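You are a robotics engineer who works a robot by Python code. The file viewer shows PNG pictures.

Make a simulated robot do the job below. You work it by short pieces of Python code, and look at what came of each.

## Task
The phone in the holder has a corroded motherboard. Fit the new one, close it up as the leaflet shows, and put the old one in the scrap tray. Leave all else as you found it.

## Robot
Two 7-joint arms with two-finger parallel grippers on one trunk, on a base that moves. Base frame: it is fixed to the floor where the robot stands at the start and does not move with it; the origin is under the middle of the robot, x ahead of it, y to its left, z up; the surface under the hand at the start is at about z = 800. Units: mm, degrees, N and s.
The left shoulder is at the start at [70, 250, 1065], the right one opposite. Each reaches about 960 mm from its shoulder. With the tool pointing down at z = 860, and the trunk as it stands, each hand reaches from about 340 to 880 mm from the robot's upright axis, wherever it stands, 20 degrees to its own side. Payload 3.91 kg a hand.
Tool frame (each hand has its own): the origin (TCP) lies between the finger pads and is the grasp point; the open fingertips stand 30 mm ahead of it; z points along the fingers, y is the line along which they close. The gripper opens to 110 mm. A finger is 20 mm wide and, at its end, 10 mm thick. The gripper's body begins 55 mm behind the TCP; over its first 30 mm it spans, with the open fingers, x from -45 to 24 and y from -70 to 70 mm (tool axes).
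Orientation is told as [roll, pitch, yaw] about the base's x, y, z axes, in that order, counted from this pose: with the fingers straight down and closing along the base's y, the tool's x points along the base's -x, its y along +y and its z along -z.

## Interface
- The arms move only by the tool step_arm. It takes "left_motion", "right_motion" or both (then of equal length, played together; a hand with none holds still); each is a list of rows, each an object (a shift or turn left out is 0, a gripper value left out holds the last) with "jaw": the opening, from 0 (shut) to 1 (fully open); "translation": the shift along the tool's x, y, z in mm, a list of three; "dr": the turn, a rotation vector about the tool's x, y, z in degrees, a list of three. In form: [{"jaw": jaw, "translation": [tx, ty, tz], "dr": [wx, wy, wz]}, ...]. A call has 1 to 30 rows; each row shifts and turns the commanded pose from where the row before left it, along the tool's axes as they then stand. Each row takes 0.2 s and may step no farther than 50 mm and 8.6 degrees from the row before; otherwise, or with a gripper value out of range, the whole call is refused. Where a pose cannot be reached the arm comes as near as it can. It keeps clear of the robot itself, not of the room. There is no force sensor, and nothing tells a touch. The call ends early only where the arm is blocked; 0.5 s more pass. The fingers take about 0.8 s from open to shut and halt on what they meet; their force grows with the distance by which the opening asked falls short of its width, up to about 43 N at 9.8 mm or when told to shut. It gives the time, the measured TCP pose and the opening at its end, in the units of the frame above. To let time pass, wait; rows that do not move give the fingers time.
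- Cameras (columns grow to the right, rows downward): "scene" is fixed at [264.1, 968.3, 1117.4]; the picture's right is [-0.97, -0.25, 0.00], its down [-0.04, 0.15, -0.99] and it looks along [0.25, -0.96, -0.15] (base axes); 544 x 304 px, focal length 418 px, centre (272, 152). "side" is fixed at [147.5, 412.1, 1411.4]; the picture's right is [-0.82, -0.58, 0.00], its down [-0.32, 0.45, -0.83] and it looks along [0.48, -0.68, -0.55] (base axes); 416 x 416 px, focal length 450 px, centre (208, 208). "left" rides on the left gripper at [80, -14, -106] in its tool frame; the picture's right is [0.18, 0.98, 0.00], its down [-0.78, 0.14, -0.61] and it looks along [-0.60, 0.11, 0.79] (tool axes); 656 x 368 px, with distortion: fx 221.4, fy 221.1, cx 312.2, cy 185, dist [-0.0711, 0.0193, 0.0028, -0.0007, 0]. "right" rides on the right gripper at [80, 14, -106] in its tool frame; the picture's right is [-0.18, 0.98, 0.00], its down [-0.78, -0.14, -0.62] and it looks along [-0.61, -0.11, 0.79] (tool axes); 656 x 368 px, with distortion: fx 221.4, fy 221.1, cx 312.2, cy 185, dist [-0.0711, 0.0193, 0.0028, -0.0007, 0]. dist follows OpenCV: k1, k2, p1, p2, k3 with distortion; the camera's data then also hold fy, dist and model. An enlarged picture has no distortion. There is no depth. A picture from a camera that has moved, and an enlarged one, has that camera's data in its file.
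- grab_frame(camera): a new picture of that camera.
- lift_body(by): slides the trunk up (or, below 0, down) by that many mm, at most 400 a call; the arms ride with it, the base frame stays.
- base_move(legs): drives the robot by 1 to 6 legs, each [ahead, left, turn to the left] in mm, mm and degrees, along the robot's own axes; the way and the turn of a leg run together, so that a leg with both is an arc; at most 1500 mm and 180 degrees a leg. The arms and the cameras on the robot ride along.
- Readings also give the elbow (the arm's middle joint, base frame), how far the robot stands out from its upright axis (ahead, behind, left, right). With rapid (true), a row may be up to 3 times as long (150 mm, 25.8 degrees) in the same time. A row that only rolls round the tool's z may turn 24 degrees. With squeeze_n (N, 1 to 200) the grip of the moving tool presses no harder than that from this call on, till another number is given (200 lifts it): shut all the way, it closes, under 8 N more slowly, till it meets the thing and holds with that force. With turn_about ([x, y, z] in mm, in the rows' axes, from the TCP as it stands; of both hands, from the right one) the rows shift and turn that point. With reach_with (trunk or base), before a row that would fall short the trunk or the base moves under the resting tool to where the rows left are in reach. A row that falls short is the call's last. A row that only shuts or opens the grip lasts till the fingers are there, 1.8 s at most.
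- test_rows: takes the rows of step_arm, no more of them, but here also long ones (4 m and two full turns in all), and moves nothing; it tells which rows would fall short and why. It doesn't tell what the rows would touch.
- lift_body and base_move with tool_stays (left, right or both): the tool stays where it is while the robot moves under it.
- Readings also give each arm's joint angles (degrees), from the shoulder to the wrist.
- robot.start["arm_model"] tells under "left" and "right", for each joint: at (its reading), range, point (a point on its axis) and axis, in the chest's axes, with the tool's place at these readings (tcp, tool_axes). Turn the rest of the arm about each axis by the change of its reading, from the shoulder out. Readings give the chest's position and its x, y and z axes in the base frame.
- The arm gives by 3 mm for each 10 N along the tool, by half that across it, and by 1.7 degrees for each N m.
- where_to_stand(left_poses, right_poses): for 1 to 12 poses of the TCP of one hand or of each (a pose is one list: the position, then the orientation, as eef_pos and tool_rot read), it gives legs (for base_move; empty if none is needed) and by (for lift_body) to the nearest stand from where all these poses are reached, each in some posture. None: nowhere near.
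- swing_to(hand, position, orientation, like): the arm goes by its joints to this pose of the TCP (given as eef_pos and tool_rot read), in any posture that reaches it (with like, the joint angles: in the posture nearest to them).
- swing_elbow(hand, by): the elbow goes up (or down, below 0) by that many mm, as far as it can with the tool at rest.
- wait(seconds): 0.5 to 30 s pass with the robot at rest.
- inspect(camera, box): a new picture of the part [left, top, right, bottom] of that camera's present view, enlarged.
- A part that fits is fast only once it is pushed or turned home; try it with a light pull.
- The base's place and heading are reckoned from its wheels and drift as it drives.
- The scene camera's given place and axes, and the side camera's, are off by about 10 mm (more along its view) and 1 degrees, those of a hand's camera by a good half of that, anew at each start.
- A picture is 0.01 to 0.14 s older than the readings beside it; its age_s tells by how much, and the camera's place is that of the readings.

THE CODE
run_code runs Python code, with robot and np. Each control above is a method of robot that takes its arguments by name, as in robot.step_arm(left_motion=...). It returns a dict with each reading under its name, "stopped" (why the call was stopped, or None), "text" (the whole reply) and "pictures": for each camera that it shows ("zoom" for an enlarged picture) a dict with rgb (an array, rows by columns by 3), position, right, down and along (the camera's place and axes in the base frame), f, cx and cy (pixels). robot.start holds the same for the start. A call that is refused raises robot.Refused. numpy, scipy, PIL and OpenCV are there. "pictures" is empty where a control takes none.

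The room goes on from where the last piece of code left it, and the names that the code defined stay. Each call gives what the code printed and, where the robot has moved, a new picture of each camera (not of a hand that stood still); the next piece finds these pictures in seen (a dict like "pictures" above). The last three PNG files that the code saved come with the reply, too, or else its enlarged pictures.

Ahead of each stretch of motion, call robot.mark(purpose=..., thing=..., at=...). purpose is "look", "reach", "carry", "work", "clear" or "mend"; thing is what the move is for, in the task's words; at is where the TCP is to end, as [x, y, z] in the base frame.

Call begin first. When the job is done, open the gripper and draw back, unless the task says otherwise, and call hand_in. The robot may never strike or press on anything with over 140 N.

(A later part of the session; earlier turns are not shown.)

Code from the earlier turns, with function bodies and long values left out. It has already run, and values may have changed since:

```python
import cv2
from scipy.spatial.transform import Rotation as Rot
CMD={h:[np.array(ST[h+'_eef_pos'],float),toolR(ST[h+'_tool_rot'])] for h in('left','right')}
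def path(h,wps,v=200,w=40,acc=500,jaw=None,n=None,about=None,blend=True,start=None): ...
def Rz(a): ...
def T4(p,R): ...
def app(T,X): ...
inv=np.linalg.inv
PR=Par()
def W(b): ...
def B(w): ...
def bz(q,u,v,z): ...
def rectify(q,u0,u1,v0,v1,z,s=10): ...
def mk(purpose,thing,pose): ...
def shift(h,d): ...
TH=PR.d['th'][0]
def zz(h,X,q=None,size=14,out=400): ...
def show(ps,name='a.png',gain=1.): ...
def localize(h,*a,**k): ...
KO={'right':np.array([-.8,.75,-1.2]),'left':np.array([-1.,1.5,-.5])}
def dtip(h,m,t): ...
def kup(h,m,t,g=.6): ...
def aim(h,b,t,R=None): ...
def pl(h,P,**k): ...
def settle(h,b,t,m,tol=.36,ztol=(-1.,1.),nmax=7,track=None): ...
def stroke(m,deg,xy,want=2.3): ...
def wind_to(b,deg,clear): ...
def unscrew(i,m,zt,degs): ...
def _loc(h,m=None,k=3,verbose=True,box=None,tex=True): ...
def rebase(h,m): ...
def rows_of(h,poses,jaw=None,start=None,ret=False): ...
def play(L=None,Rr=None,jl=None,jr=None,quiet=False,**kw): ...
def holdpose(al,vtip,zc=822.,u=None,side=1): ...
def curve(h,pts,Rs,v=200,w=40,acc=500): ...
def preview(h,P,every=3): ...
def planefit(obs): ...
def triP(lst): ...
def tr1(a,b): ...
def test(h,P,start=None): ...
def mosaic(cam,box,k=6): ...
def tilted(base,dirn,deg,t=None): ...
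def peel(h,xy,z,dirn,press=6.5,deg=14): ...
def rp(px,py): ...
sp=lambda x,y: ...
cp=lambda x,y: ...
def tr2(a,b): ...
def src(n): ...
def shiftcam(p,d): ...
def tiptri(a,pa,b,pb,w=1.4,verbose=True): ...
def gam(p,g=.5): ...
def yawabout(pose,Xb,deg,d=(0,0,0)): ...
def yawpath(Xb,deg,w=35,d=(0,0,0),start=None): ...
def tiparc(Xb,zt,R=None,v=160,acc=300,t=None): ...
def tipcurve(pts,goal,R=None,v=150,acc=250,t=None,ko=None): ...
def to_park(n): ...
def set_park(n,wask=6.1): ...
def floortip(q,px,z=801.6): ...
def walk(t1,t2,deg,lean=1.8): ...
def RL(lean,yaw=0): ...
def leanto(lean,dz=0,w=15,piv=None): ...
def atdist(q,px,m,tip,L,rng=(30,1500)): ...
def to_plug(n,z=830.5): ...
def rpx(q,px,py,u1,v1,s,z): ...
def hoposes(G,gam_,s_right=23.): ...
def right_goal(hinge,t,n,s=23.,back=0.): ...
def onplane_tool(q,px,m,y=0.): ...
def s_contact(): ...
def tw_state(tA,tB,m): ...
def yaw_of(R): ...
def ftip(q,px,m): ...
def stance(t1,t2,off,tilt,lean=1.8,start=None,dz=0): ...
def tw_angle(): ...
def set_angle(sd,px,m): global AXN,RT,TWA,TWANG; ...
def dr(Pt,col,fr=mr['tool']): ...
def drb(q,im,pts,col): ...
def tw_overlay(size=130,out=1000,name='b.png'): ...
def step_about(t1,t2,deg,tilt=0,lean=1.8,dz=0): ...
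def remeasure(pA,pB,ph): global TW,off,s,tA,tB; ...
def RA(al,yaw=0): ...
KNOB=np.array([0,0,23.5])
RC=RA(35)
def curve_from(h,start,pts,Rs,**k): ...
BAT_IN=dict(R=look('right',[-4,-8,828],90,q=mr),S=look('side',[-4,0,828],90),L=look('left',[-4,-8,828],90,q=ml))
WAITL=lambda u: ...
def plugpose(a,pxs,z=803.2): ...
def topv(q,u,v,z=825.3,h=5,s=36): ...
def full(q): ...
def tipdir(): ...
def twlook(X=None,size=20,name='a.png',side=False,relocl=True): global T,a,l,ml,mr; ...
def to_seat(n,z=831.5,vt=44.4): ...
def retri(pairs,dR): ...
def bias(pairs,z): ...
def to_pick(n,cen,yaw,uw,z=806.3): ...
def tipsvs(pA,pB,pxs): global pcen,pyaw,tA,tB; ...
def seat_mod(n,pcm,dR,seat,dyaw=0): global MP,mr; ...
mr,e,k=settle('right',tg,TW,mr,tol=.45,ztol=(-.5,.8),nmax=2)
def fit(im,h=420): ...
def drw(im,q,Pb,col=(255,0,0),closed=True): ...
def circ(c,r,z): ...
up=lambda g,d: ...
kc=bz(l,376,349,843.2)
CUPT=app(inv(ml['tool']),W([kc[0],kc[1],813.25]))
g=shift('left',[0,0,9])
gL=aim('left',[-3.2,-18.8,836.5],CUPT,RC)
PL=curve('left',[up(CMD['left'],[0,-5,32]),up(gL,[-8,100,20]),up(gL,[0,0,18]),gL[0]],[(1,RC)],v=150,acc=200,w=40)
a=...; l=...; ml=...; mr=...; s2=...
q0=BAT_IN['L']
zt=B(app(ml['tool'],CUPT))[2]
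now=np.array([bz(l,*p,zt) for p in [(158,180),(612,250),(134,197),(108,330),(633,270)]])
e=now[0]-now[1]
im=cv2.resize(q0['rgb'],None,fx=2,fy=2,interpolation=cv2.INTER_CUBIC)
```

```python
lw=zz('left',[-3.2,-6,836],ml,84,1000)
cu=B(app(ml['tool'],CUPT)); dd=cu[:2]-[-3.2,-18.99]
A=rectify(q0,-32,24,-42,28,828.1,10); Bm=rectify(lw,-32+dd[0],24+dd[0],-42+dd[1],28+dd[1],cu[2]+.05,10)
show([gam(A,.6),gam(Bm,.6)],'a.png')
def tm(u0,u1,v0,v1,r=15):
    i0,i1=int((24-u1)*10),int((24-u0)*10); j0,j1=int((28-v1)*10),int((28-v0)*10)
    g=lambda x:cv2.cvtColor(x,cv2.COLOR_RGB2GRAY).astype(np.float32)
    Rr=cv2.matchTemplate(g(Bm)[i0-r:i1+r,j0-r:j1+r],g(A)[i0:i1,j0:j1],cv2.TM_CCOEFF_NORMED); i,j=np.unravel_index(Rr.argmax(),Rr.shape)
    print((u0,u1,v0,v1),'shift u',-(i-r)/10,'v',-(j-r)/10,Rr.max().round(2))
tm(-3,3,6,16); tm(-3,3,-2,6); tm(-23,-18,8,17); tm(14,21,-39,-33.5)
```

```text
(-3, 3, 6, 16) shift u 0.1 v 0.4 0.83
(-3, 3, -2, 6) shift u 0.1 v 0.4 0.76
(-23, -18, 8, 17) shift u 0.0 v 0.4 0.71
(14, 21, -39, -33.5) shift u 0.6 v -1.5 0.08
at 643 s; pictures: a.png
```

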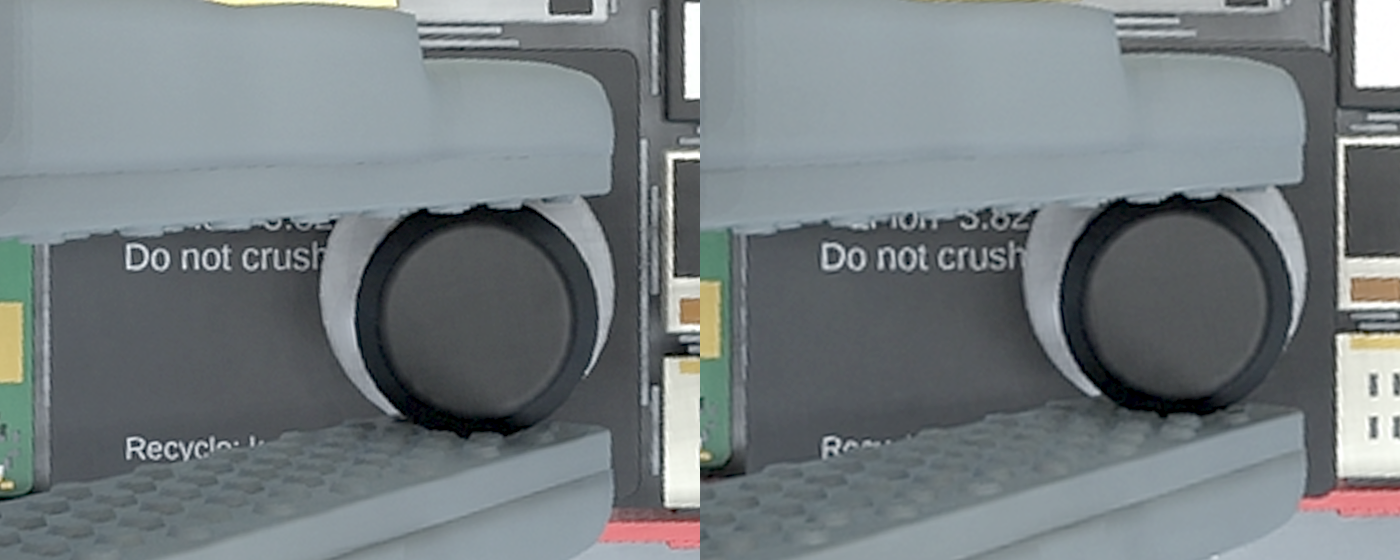

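```python
d1=bz(l,243,187,827.4)-bz(q0,593/2,114/2,827.4); d2=bz(l,460,224,827.2)-bz(q0,755/2,143/2,827.2); print(d1.round(2),d2.round(2))
dph=(d1+d2)[:2]/2; BT=np.array([-3.2,-18.99])+dph-[.1,.4]; print(BT)
kup('left',ml,CUPT,.8); g=aim('left',[*BT,831.0],CUPT,Rz(-.15)@RC); mk('carry','battery',g)
pl('left',path('left',[shift('left',np.r_[(Rz(-TH)@(g[0]-CMD['left'][0]))[:2],-1.5]),g],v=12,acc=40)); ml=localize('left',verbose=False)
ml,e,k=settle('left',[*BT,831.0],CUPT,ml,tol=.4,ztol=(-.8,.8),nmax=2); print(e.round(2),k)
mr=localize('right',verbose=False)
l=zz('left',[-3.2,-25,830],ml,64,700); a=zz('right',[-3.2,-30,830],mr,64,700); s2=zz('side',[-3.2,5,830],None,80,900); show([gam(a,.7),gam(l,.7)],'a.png'); show([gam(s2,.7)],'b.png')
```

```text
[-0.1   0.22  0.  ] [-0.22 -0.02 -0.  ]
[ -3.45751149 -19.2945643 ]
Traceback (most recent call last):
  File "code383", line 3, in <module>
    kup('left',ml,CUPT,.8); g=aim('left',[*BT,831.0],CUPT,Rz(-.15)@RC); mk('carry','battery',g)
                              ~~~^^^^^^^^^^^^^^^^^^^^^^^^^^^^^^^^^^^^^
  File "code65", line 7, in aim
    R=CMD[h][1] if R is None else R; return (W(b)-Rz(TH)@KO[h]-R@np.array(t,float),R)
                                             ~^^^
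  File "code15", line 5, in W
    def W(b): return app(BT(),b)
                         ~~^^
TypeError: 'numpy.ndarray' object is not callable
at 643 s; pictures: none, as the robot has not moved
```

```python
BATT=BT.copy()
import linecache
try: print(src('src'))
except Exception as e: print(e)
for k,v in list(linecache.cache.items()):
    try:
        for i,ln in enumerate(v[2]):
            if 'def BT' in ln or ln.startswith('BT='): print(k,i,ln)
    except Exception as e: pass
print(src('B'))
```

```text
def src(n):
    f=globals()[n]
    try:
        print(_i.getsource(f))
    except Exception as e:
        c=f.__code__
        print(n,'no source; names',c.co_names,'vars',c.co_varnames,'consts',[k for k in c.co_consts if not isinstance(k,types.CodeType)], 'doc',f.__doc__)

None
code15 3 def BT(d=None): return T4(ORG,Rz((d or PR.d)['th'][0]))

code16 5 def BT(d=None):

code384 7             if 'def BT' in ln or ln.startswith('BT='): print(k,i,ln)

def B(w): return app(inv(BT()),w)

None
at 643 s; pictures: none, as the robot has not moved
```

```python
def BT(d=None):
    d=d or PR.d; o=d['org']; return T4([o[0],o[1],0],Rz(d['th'][0]))@T4([0,0,801.5],Rot.from_rotvec(np.radians([o[2],o[3],0])).as_matrix())@T4([0,0,-801.5],np.eye(3))
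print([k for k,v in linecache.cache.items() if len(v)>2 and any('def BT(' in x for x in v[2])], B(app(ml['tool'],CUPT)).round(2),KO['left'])
g=aim('left',[*BATT,831.0],CUPT,Rz(-.15)@RC); mk('carry','battery',g); print(Rz(-TH)@(g[0]-CMD['left'][0]))
pl('left',path('left',[shift('left',np.r_[(Rz(-TH)@(g[0]-CMD['left'][0]))[:2],-1.5]),g],v=12,acc=40)); ml=localize('left',verbose=False)
ml,e,k=settle('left',[*BATT,831.0],CUPT,ml,tol=.4,ztol=(-.8,.8),nmax=2); print(e.round(2),k)
mr=localize('right',verbose=False)
l=zz('left',[-3.2,-25,830],ml,64,700); a=zz('right',[-3.2,-30,830],mr,64,700); s2=zz('side',[-3.2,5,830],None,80,900); show([gam(a,.7),gam(l,.7)],'a.png'); show([gam(s2,.7)],'b.png')
```

```text
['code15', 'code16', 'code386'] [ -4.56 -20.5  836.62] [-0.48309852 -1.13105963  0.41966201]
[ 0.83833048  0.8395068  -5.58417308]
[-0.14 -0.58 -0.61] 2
at 645 s; pictures: scene, left, side, a.png, b.png
```

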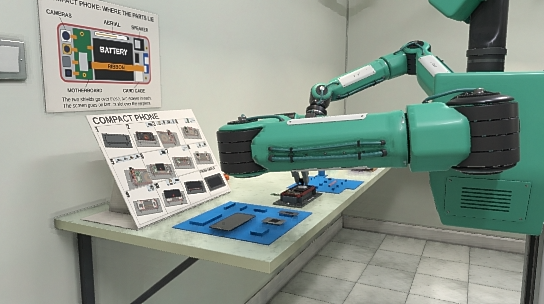

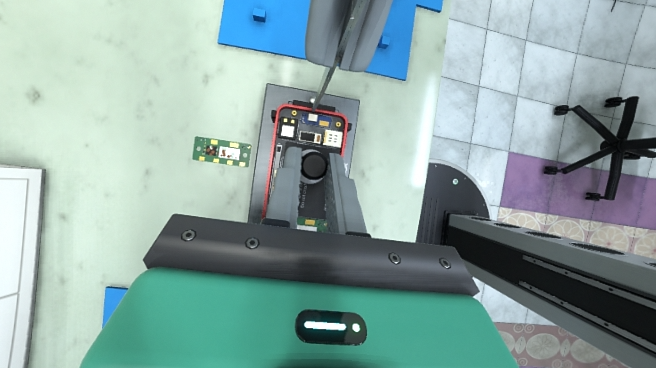

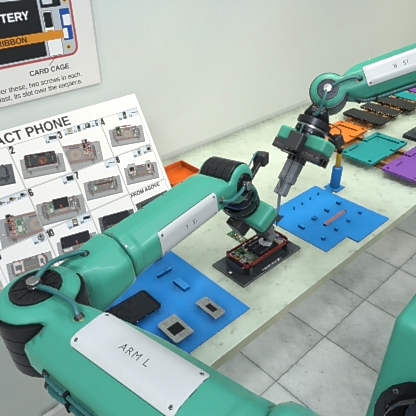

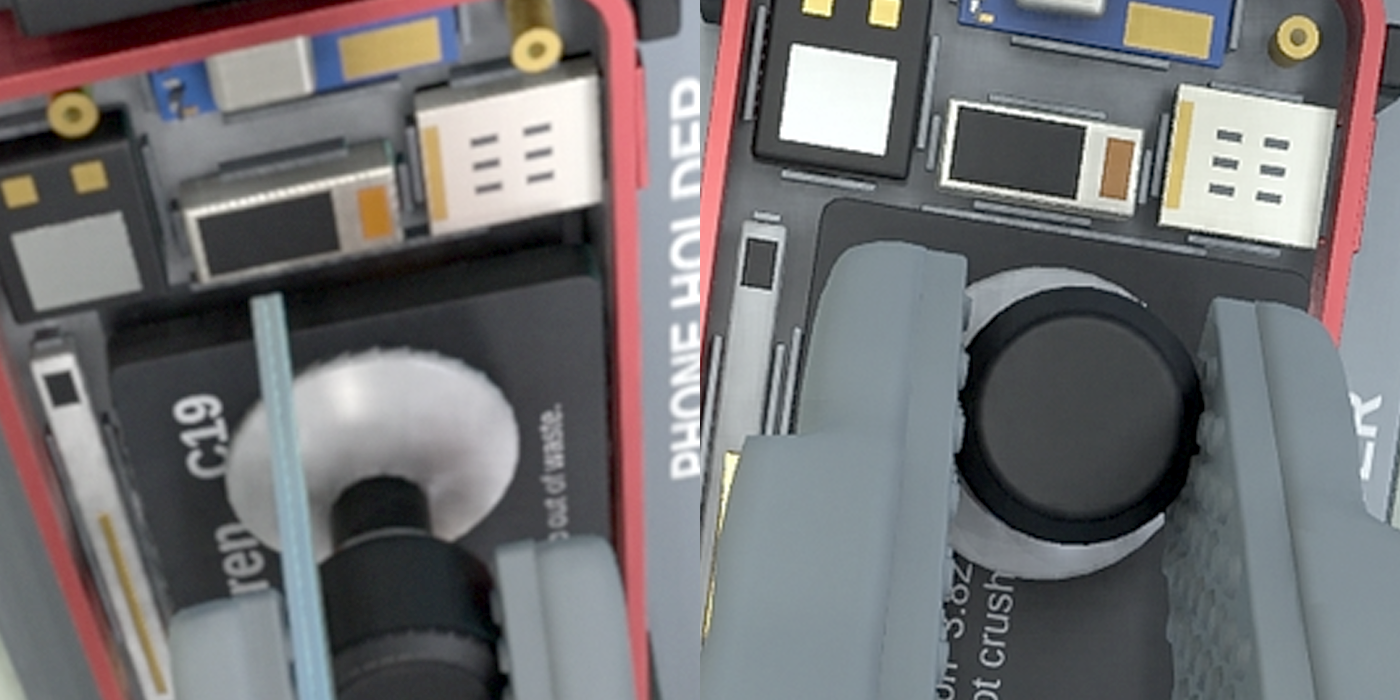

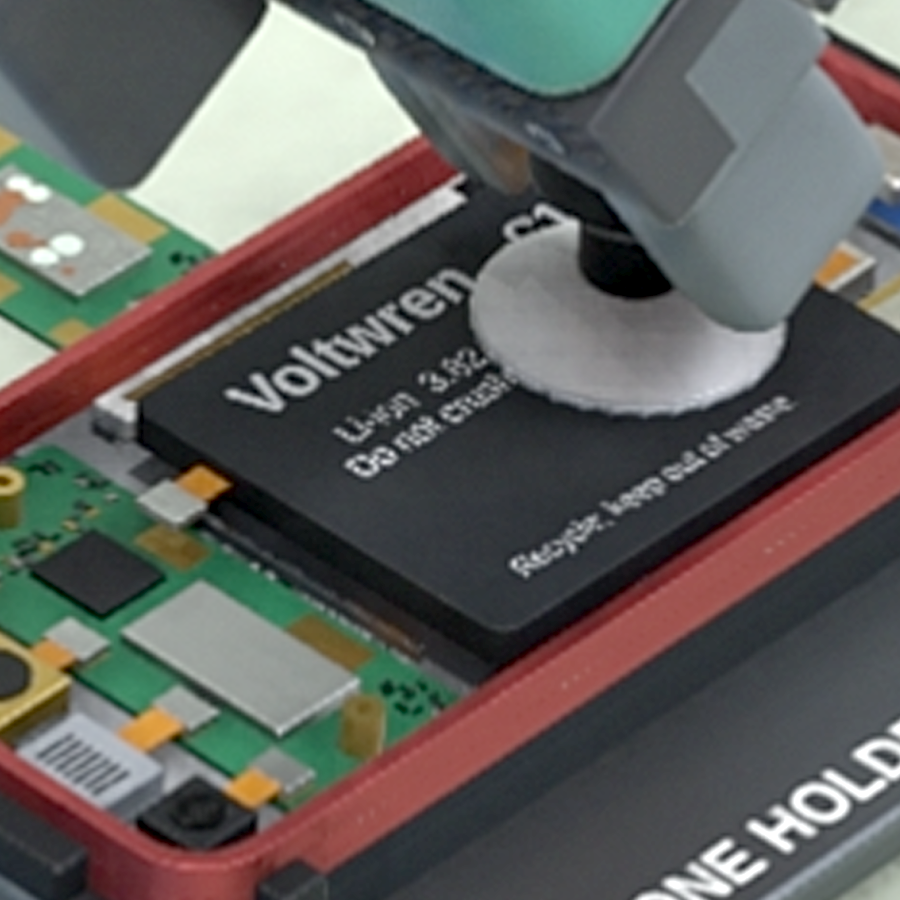

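```python
print(KO['left'],dtip('left',ml,CUPT))
g=aim('left',[*BATT,827.4],CUPT); mk('carry','battery',g); pl('left',path('left',[g],v=7,acc=30)); ml=localize('left'); print(B(app(ml['tool'],CUPT)).round(2),dtip('left',ml,CUPT))
def batlook():
    global l,a,s2
    l=zz('left',[-3.2,-25,828],ml,64,700); a=zz('right',[-3.2,-30,828],mr,64,700); s2=zz('side',[-3.2,15,828],None,60,900); show([gam(a,.7),gam(l,.7)],'a.png'); show([gam(s2,.7)],'b.png')
batlook()
```

```text
[ 0.57071669 -0.03861769  0.96747341] [0.63200629 0.22718197 1.23207302]
left loc n 10 3 58 med 0.05 0.17 0.1 sd 0.09 B [ -3.42  -4.6  870.47] -cmd [0.56 0.02 1.44] [-0.03  0.13 -0.1 ]
[ -3.61 -19.25 827.89] [0.4398464  0.00453973 1.44908862]
at 646 s; pictures: scene, left, side, a.png, b.png
```

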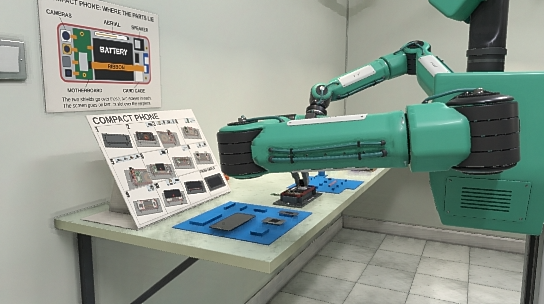

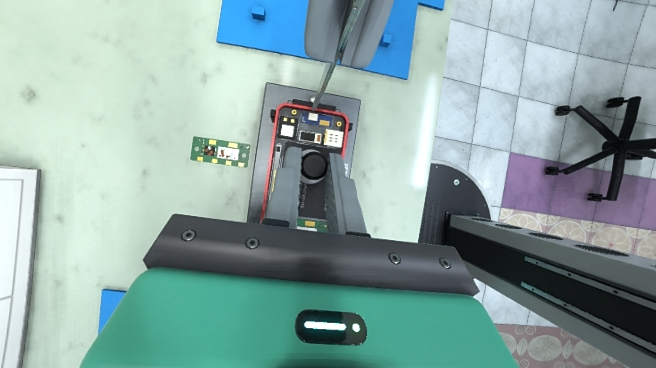

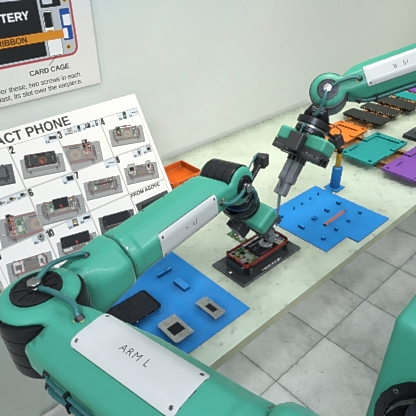

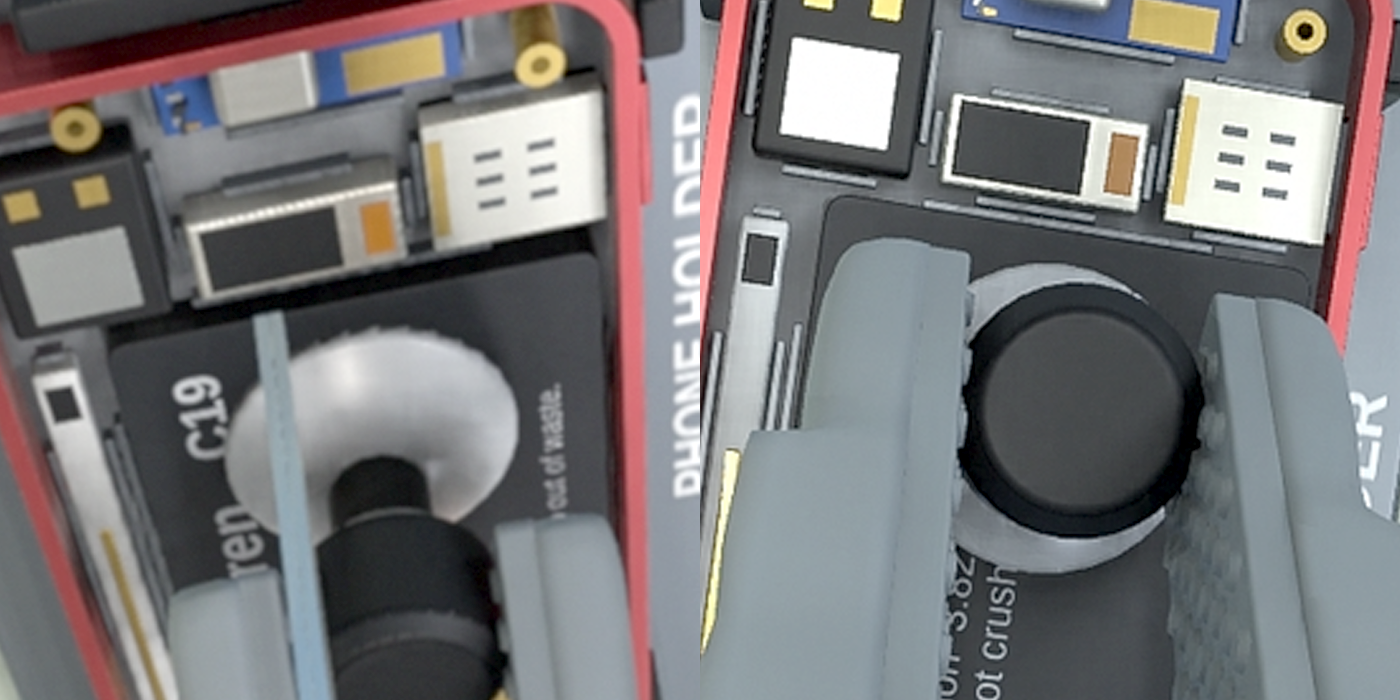

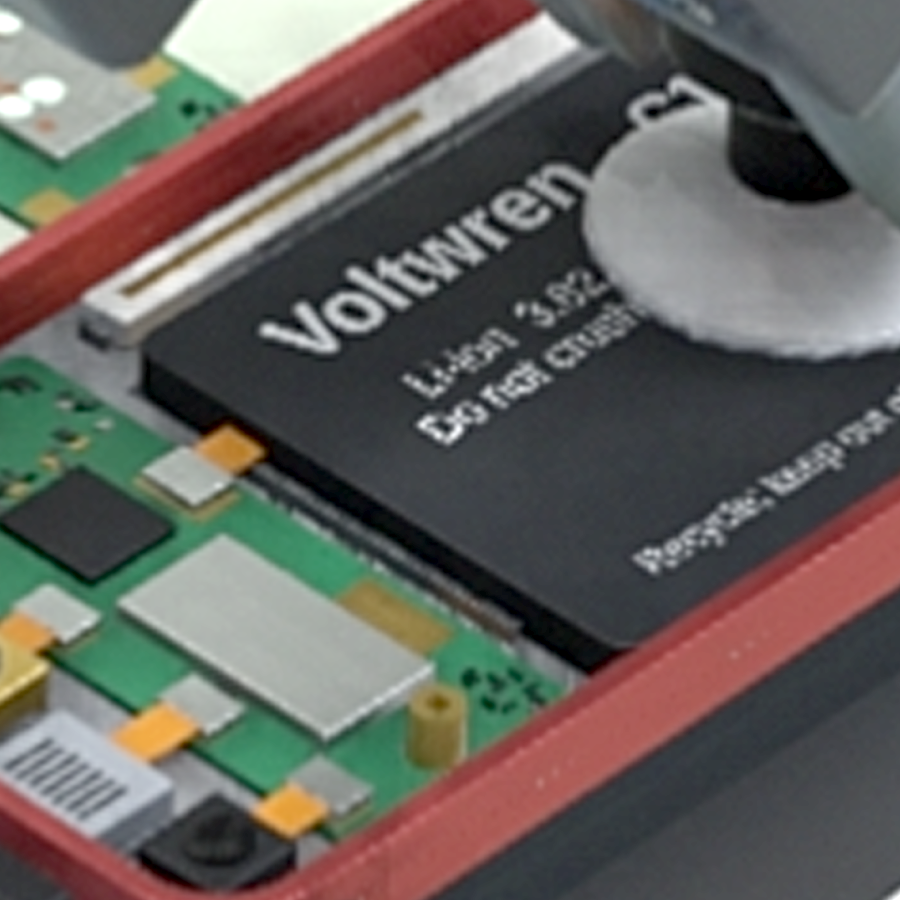

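```python
KO['left']=np.array([.5,0.,1.1]); base=aim('left',[-3.55,-19.25,827.9-4.8],CUPT); mk('work','battery',base); pl('left',path('left',[base],v=10,acc=40)); ml=localize('left'); print(B(app(ml['tool'],CUPT)).round(2),dtip('left',ml,CUPT)); batlook()
qs=BAT_IN['S']; print(bz(s2,192,476,826.6), B(qs['position']))
z0=rectify(qs,-2,20,18,38,826.5,22); z1=rectify(s2,-2,20,18,38,826.5,22); show([z0,z1],'c.png')
```

```text
left loc n 10 3 59 med 0.05 0.18 0.09 sd 0.1 B [ -3.6   -4.42 870.21] -cmd [0.39 0.14 5.62] [-0.28  0.01 -0.09]
[ -3.69 -19.26 827.7 ] [ 0.35675275 -0.06719359  5.69696741]
[  7.80802503  28.25827572 826.61551481] [-472.45371354  578.23821252 1406.18367439]
at 648 s; pictures: scene, side, a.png, b.png, c.png
```

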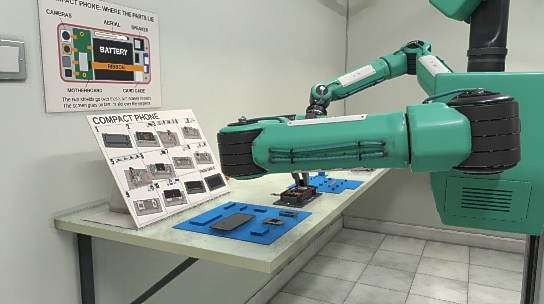

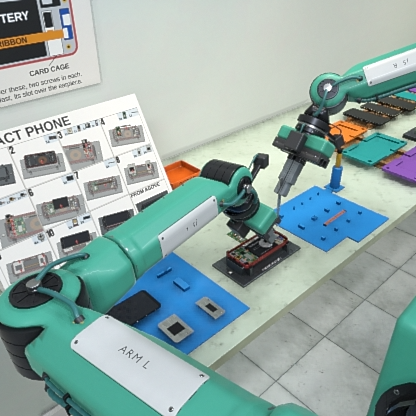

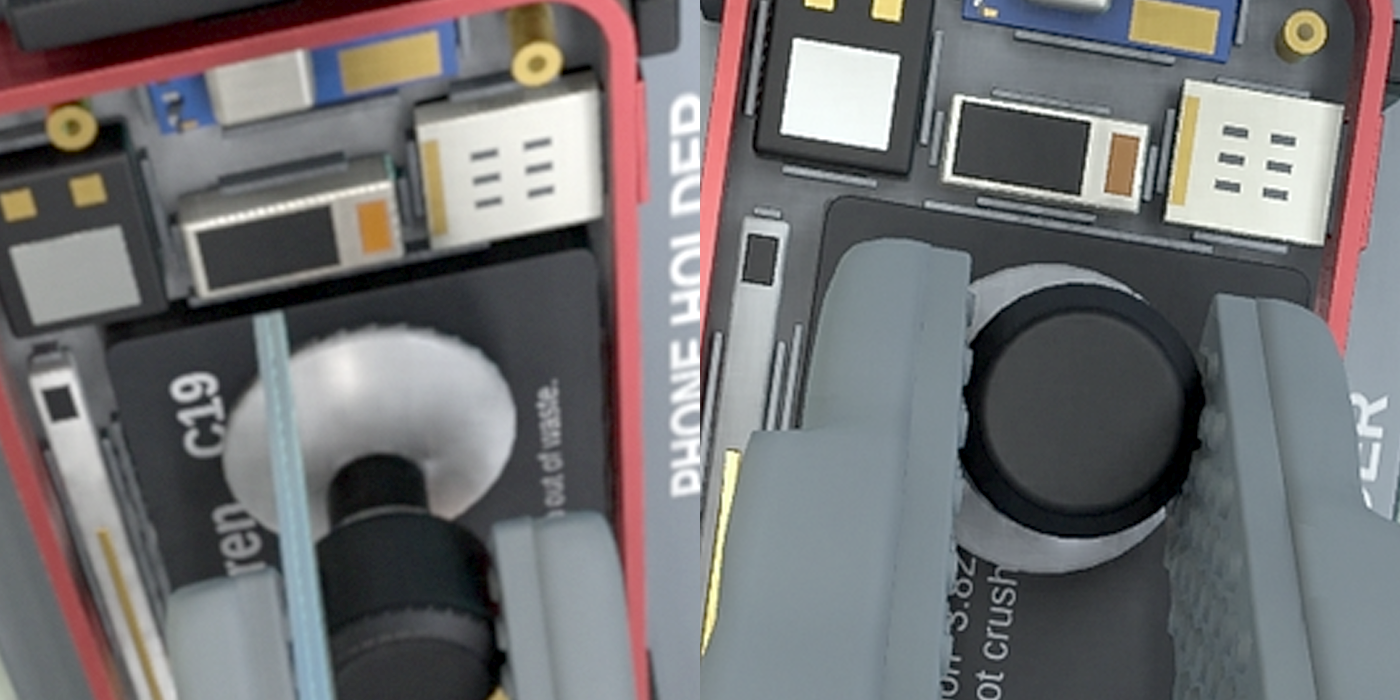

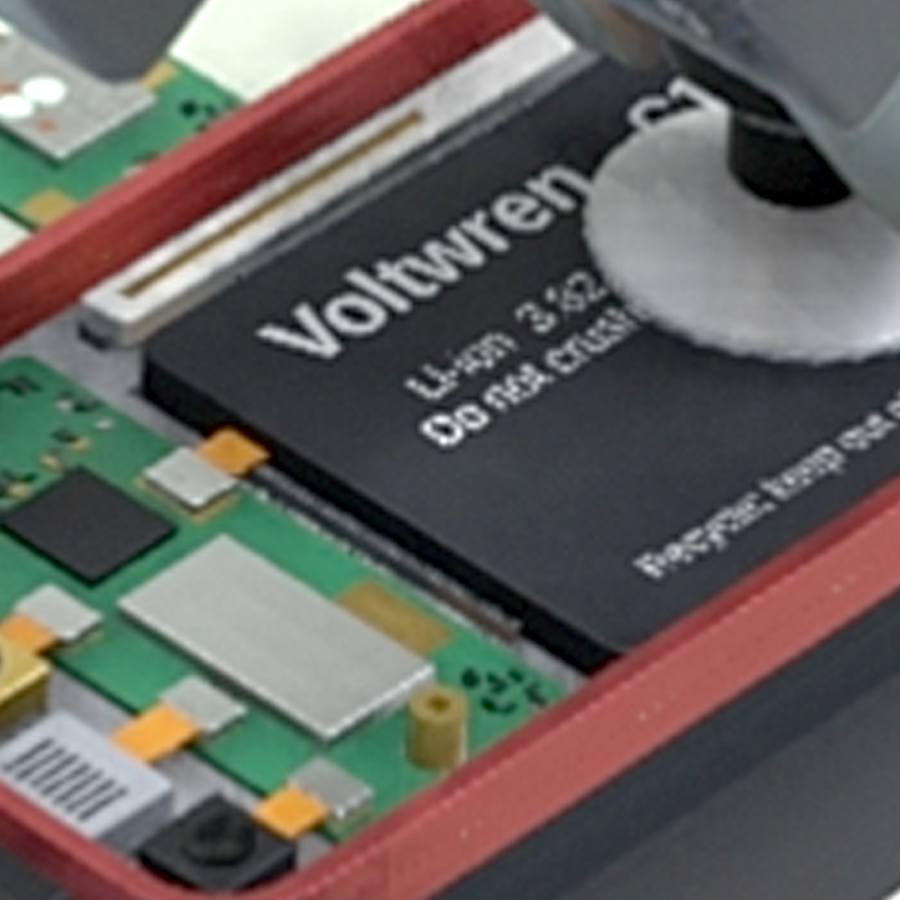

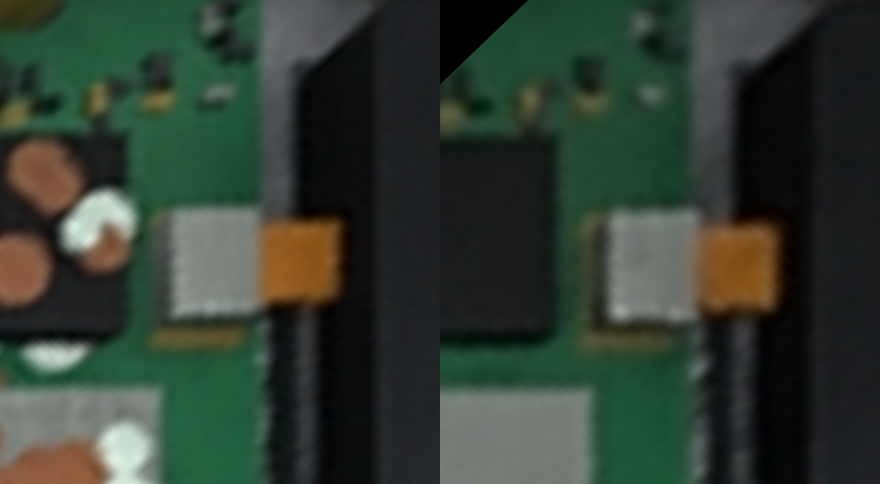

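```python
g,ab=tilted(base,[1,0],14.5); P=path('left',[g],w=12,about=ab)
if test('left',P):
    mk('clear','suction cup',g); pl('left',P); ml=localize('left'); mr=localize('right',verbose=False); batlook()
```

```text
every row is in reach
left loc n 8 3 33 med 0.13 0.28 0.09 sd 0.14 B [  7.62  -4.4  872.96] -cmd [0.55 0.2  6.28] [-0.53 -0.31 -0.06]
at 650 s; pictures: scene, left, side, a.png, b.png
```

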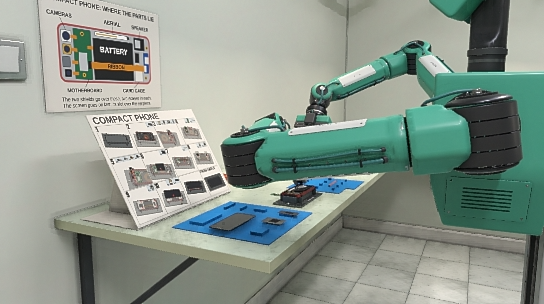

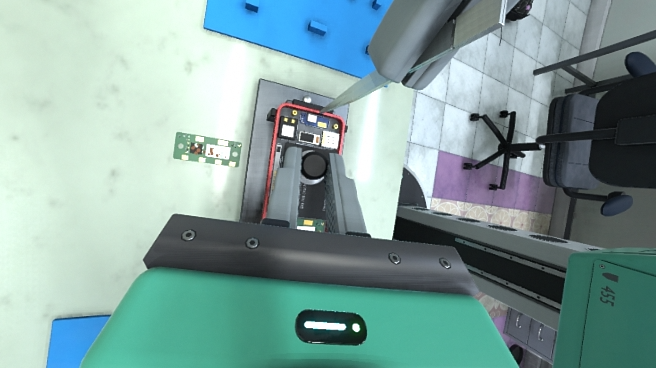

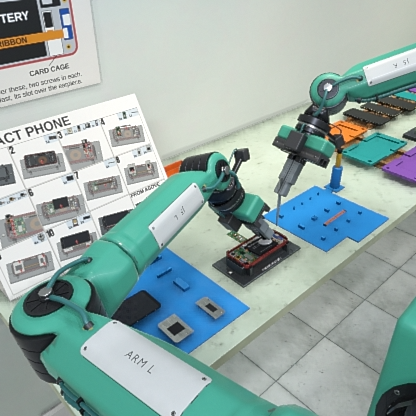

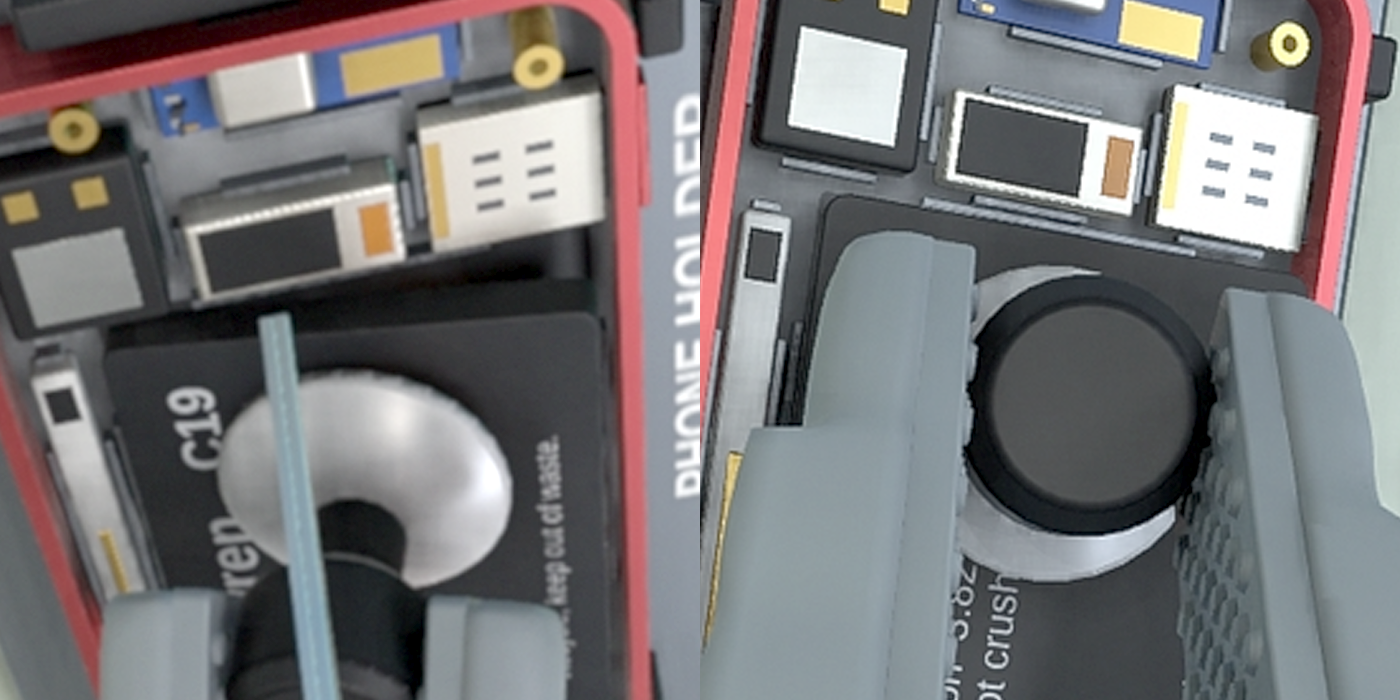

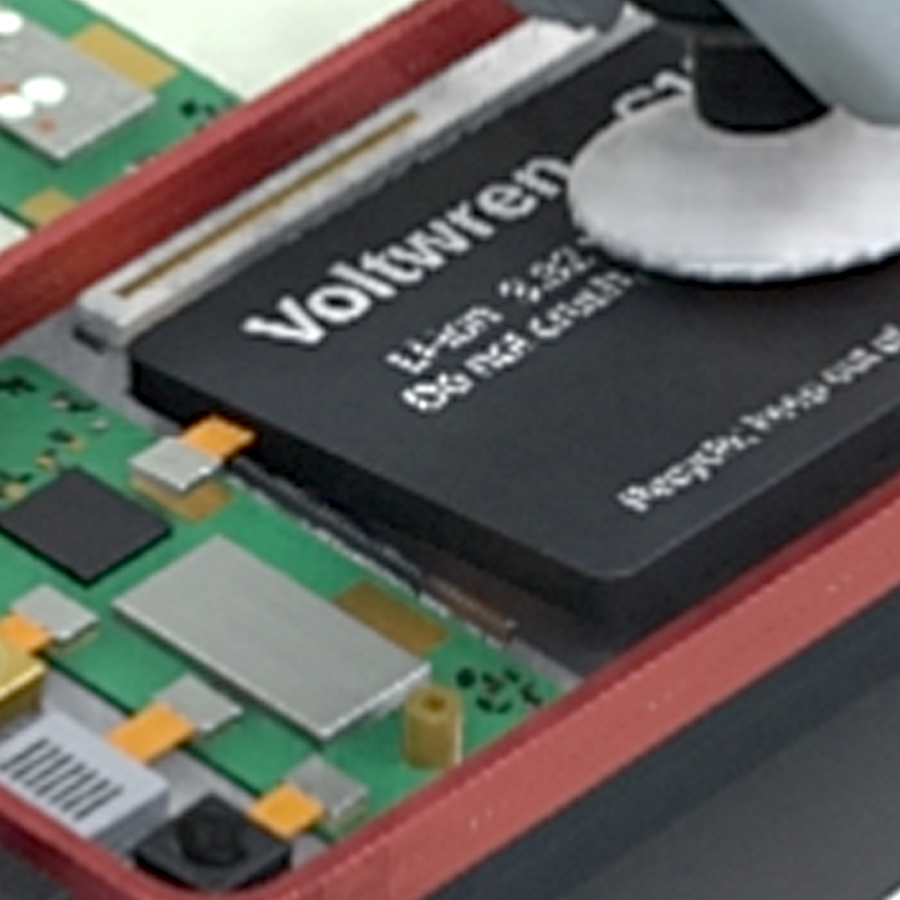

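```python
base2=(base[0]+[0,0,-.7],base[1])
P=[tilted(base2,[np.cos(np.radians(f)),np.sin(np.radians(f))],14.5)[0] for f in (6,14,22,30,38,46,52,55)]
if test('left',P):
    mk('mend','suction cup',P[-1]); pl('left',P); ml=localize('left'); mr=localize('right',verbose=False); batlook()
```

```text
every row is in reach
left loc n 12 3 41 med 0.07 0.25 0.1 sd 0.09 B [  2.12   2.26 869.15] -cmd [-0.02 -1.94  6.12] [-0.14  0.02 -0.  ]
at 652 s; pictures: scene, left, side, a.png, b.png
```

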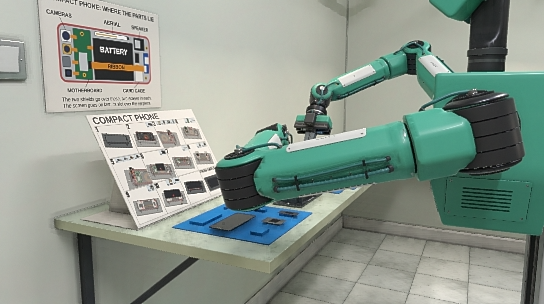

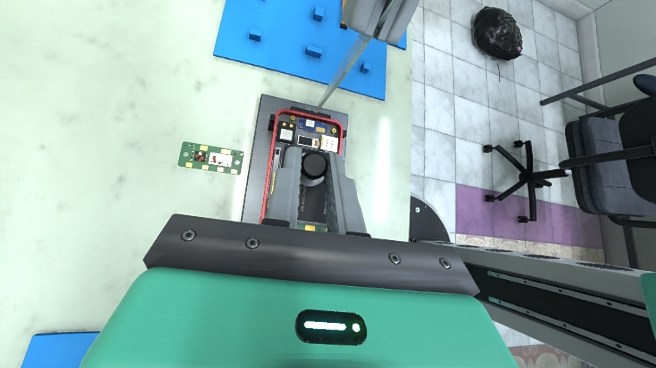

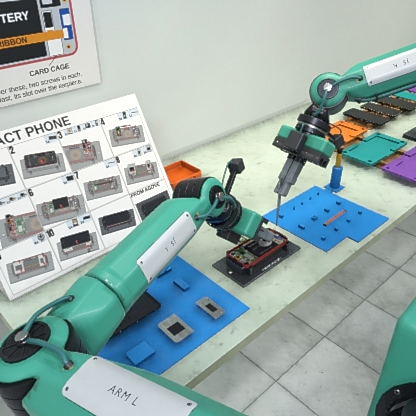

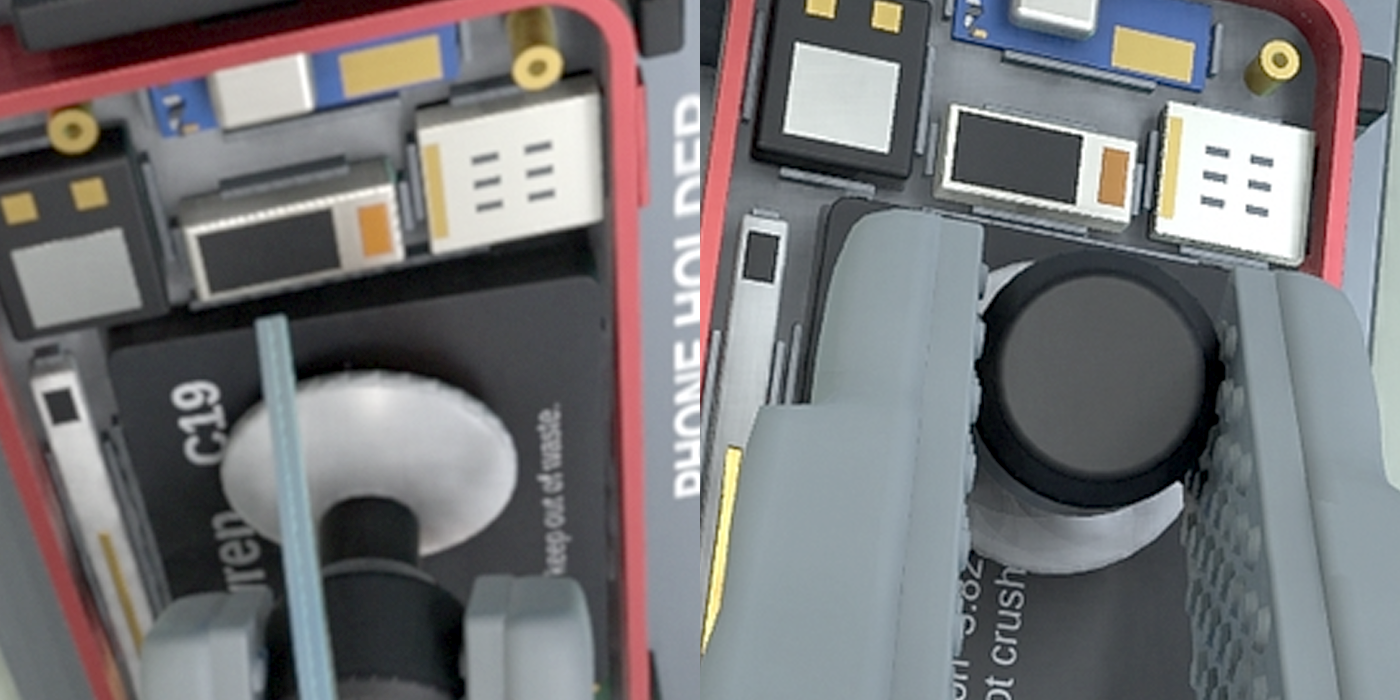

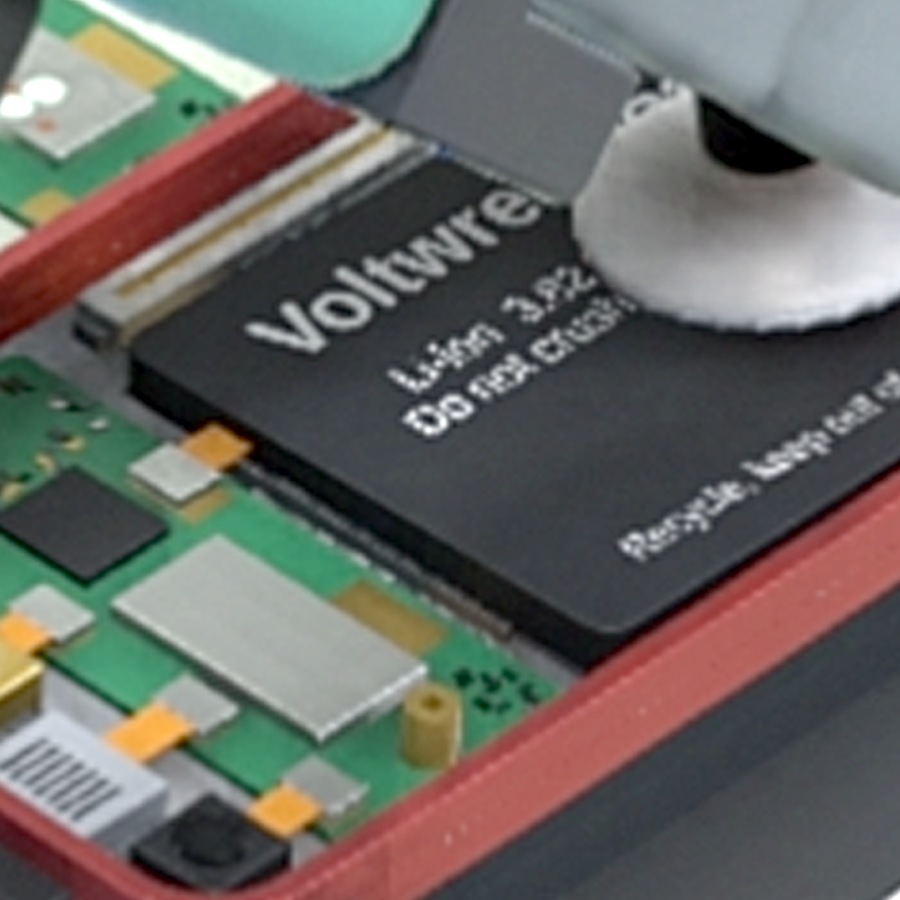

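```python
s1=shift('left',[0,-1.8,-3.0]); P=path('left',[s1],v=8,acc=30)
mk('mend','suction cup',s1); pl('left',P); ml=localize('left'); mr=localize('right',verbose=False); batlook()
```

```text
left loc n 12 3 41 med 0.07 0.25 0.11 sd 0.09 B [  1.9    2.15 868.83] -cmd [-0.29 -0.24  8.75] [-0.26 -0.37  0.12]
at 653 s; pictures: scene, side, a.png, b.png
```

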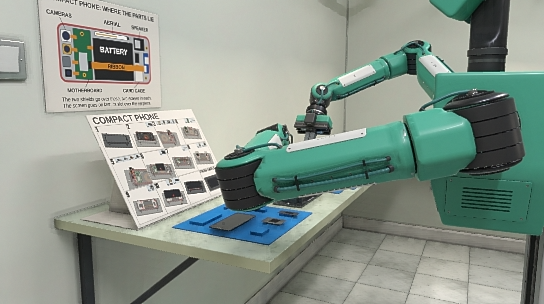

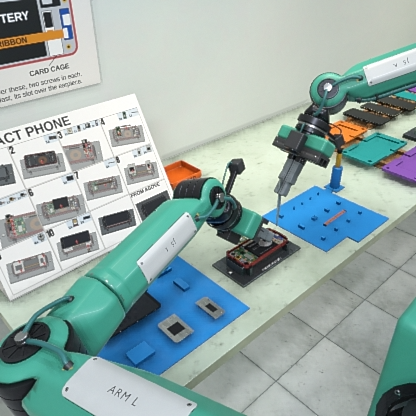

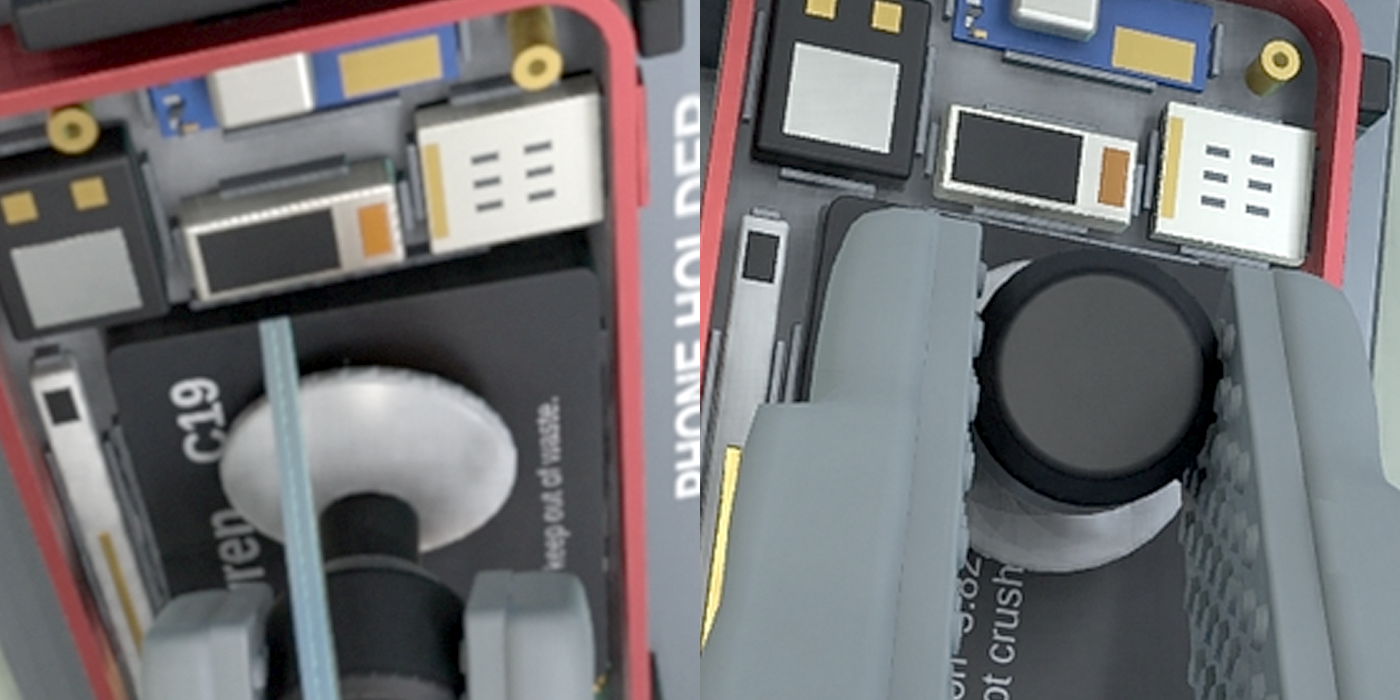

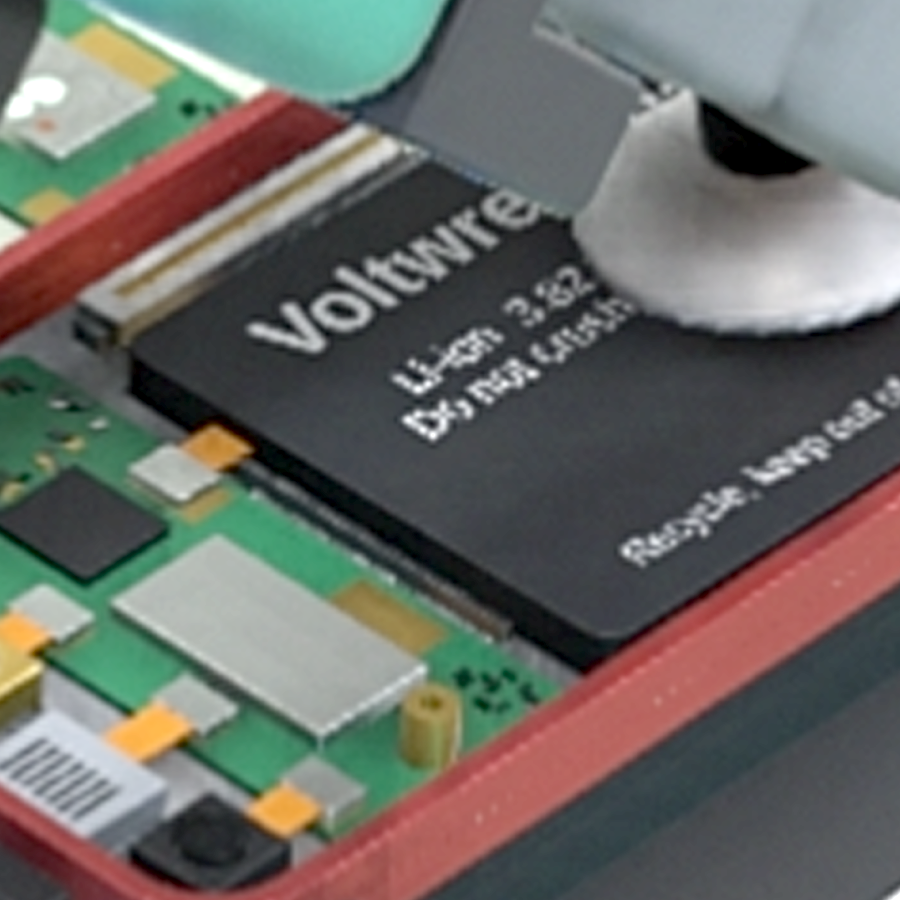

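```python
Tn=ml['tool']; KNOBT=CUPT+22.3*np.array([np.sin(np.radians(35)),0,-np.cos(np.radians(35))]); print(KNOBT)
def lipof(al): return KNOBT+22.3*np.array([-np.sin(np.radians(al)),0,np.cos(np.radians(al))])
print(B(app(Tn,KNOBT)).round(2),B(app(Tn,lipof(41))).round(2))
KO['left']=np.array([.2,-.2,1.1])
f1=aim('left',[-3.55,-19.15,827.9-4.5],lipof(41),Rz(-.1)@RA(41)); f2=aim('left',[-3.55,-19.15,827.9-.6],lipof(41),Rz(-.1)@RA(41))
P=path('left',[f1],w=12,v=10,about=lipof(41)); mk('mend','battery',f1); pl('left',P)
ml=localize('left'); mr=localize('right',verbose=False); print(B(app(ml['tool'],lipof(41))).round(2)); batlook()
G60=aim('left',[-3.55,-19.15,827.9+22.3],KNOB,RA(35,60)); test('left',path('left',[G60],about=KNOB,w=40))
```

```text
[ 0.34428814  0.         25.01219011]
[ -0.69 -16.41 852.26] [ -3.77 -18.8  830.3 ]
left loc n 11 3 58 med 0.07 0.32 0.08 sd 0.08 B [ -2.66  -1.31 870.38] -cmd [1.05 1.   7.07] [-1.03  0.58  0.2 ]
[ -3.01 -18.66 829.71]
every row is in reach
at 654 s; pictures: scene, left, side, a.png, b.png
```

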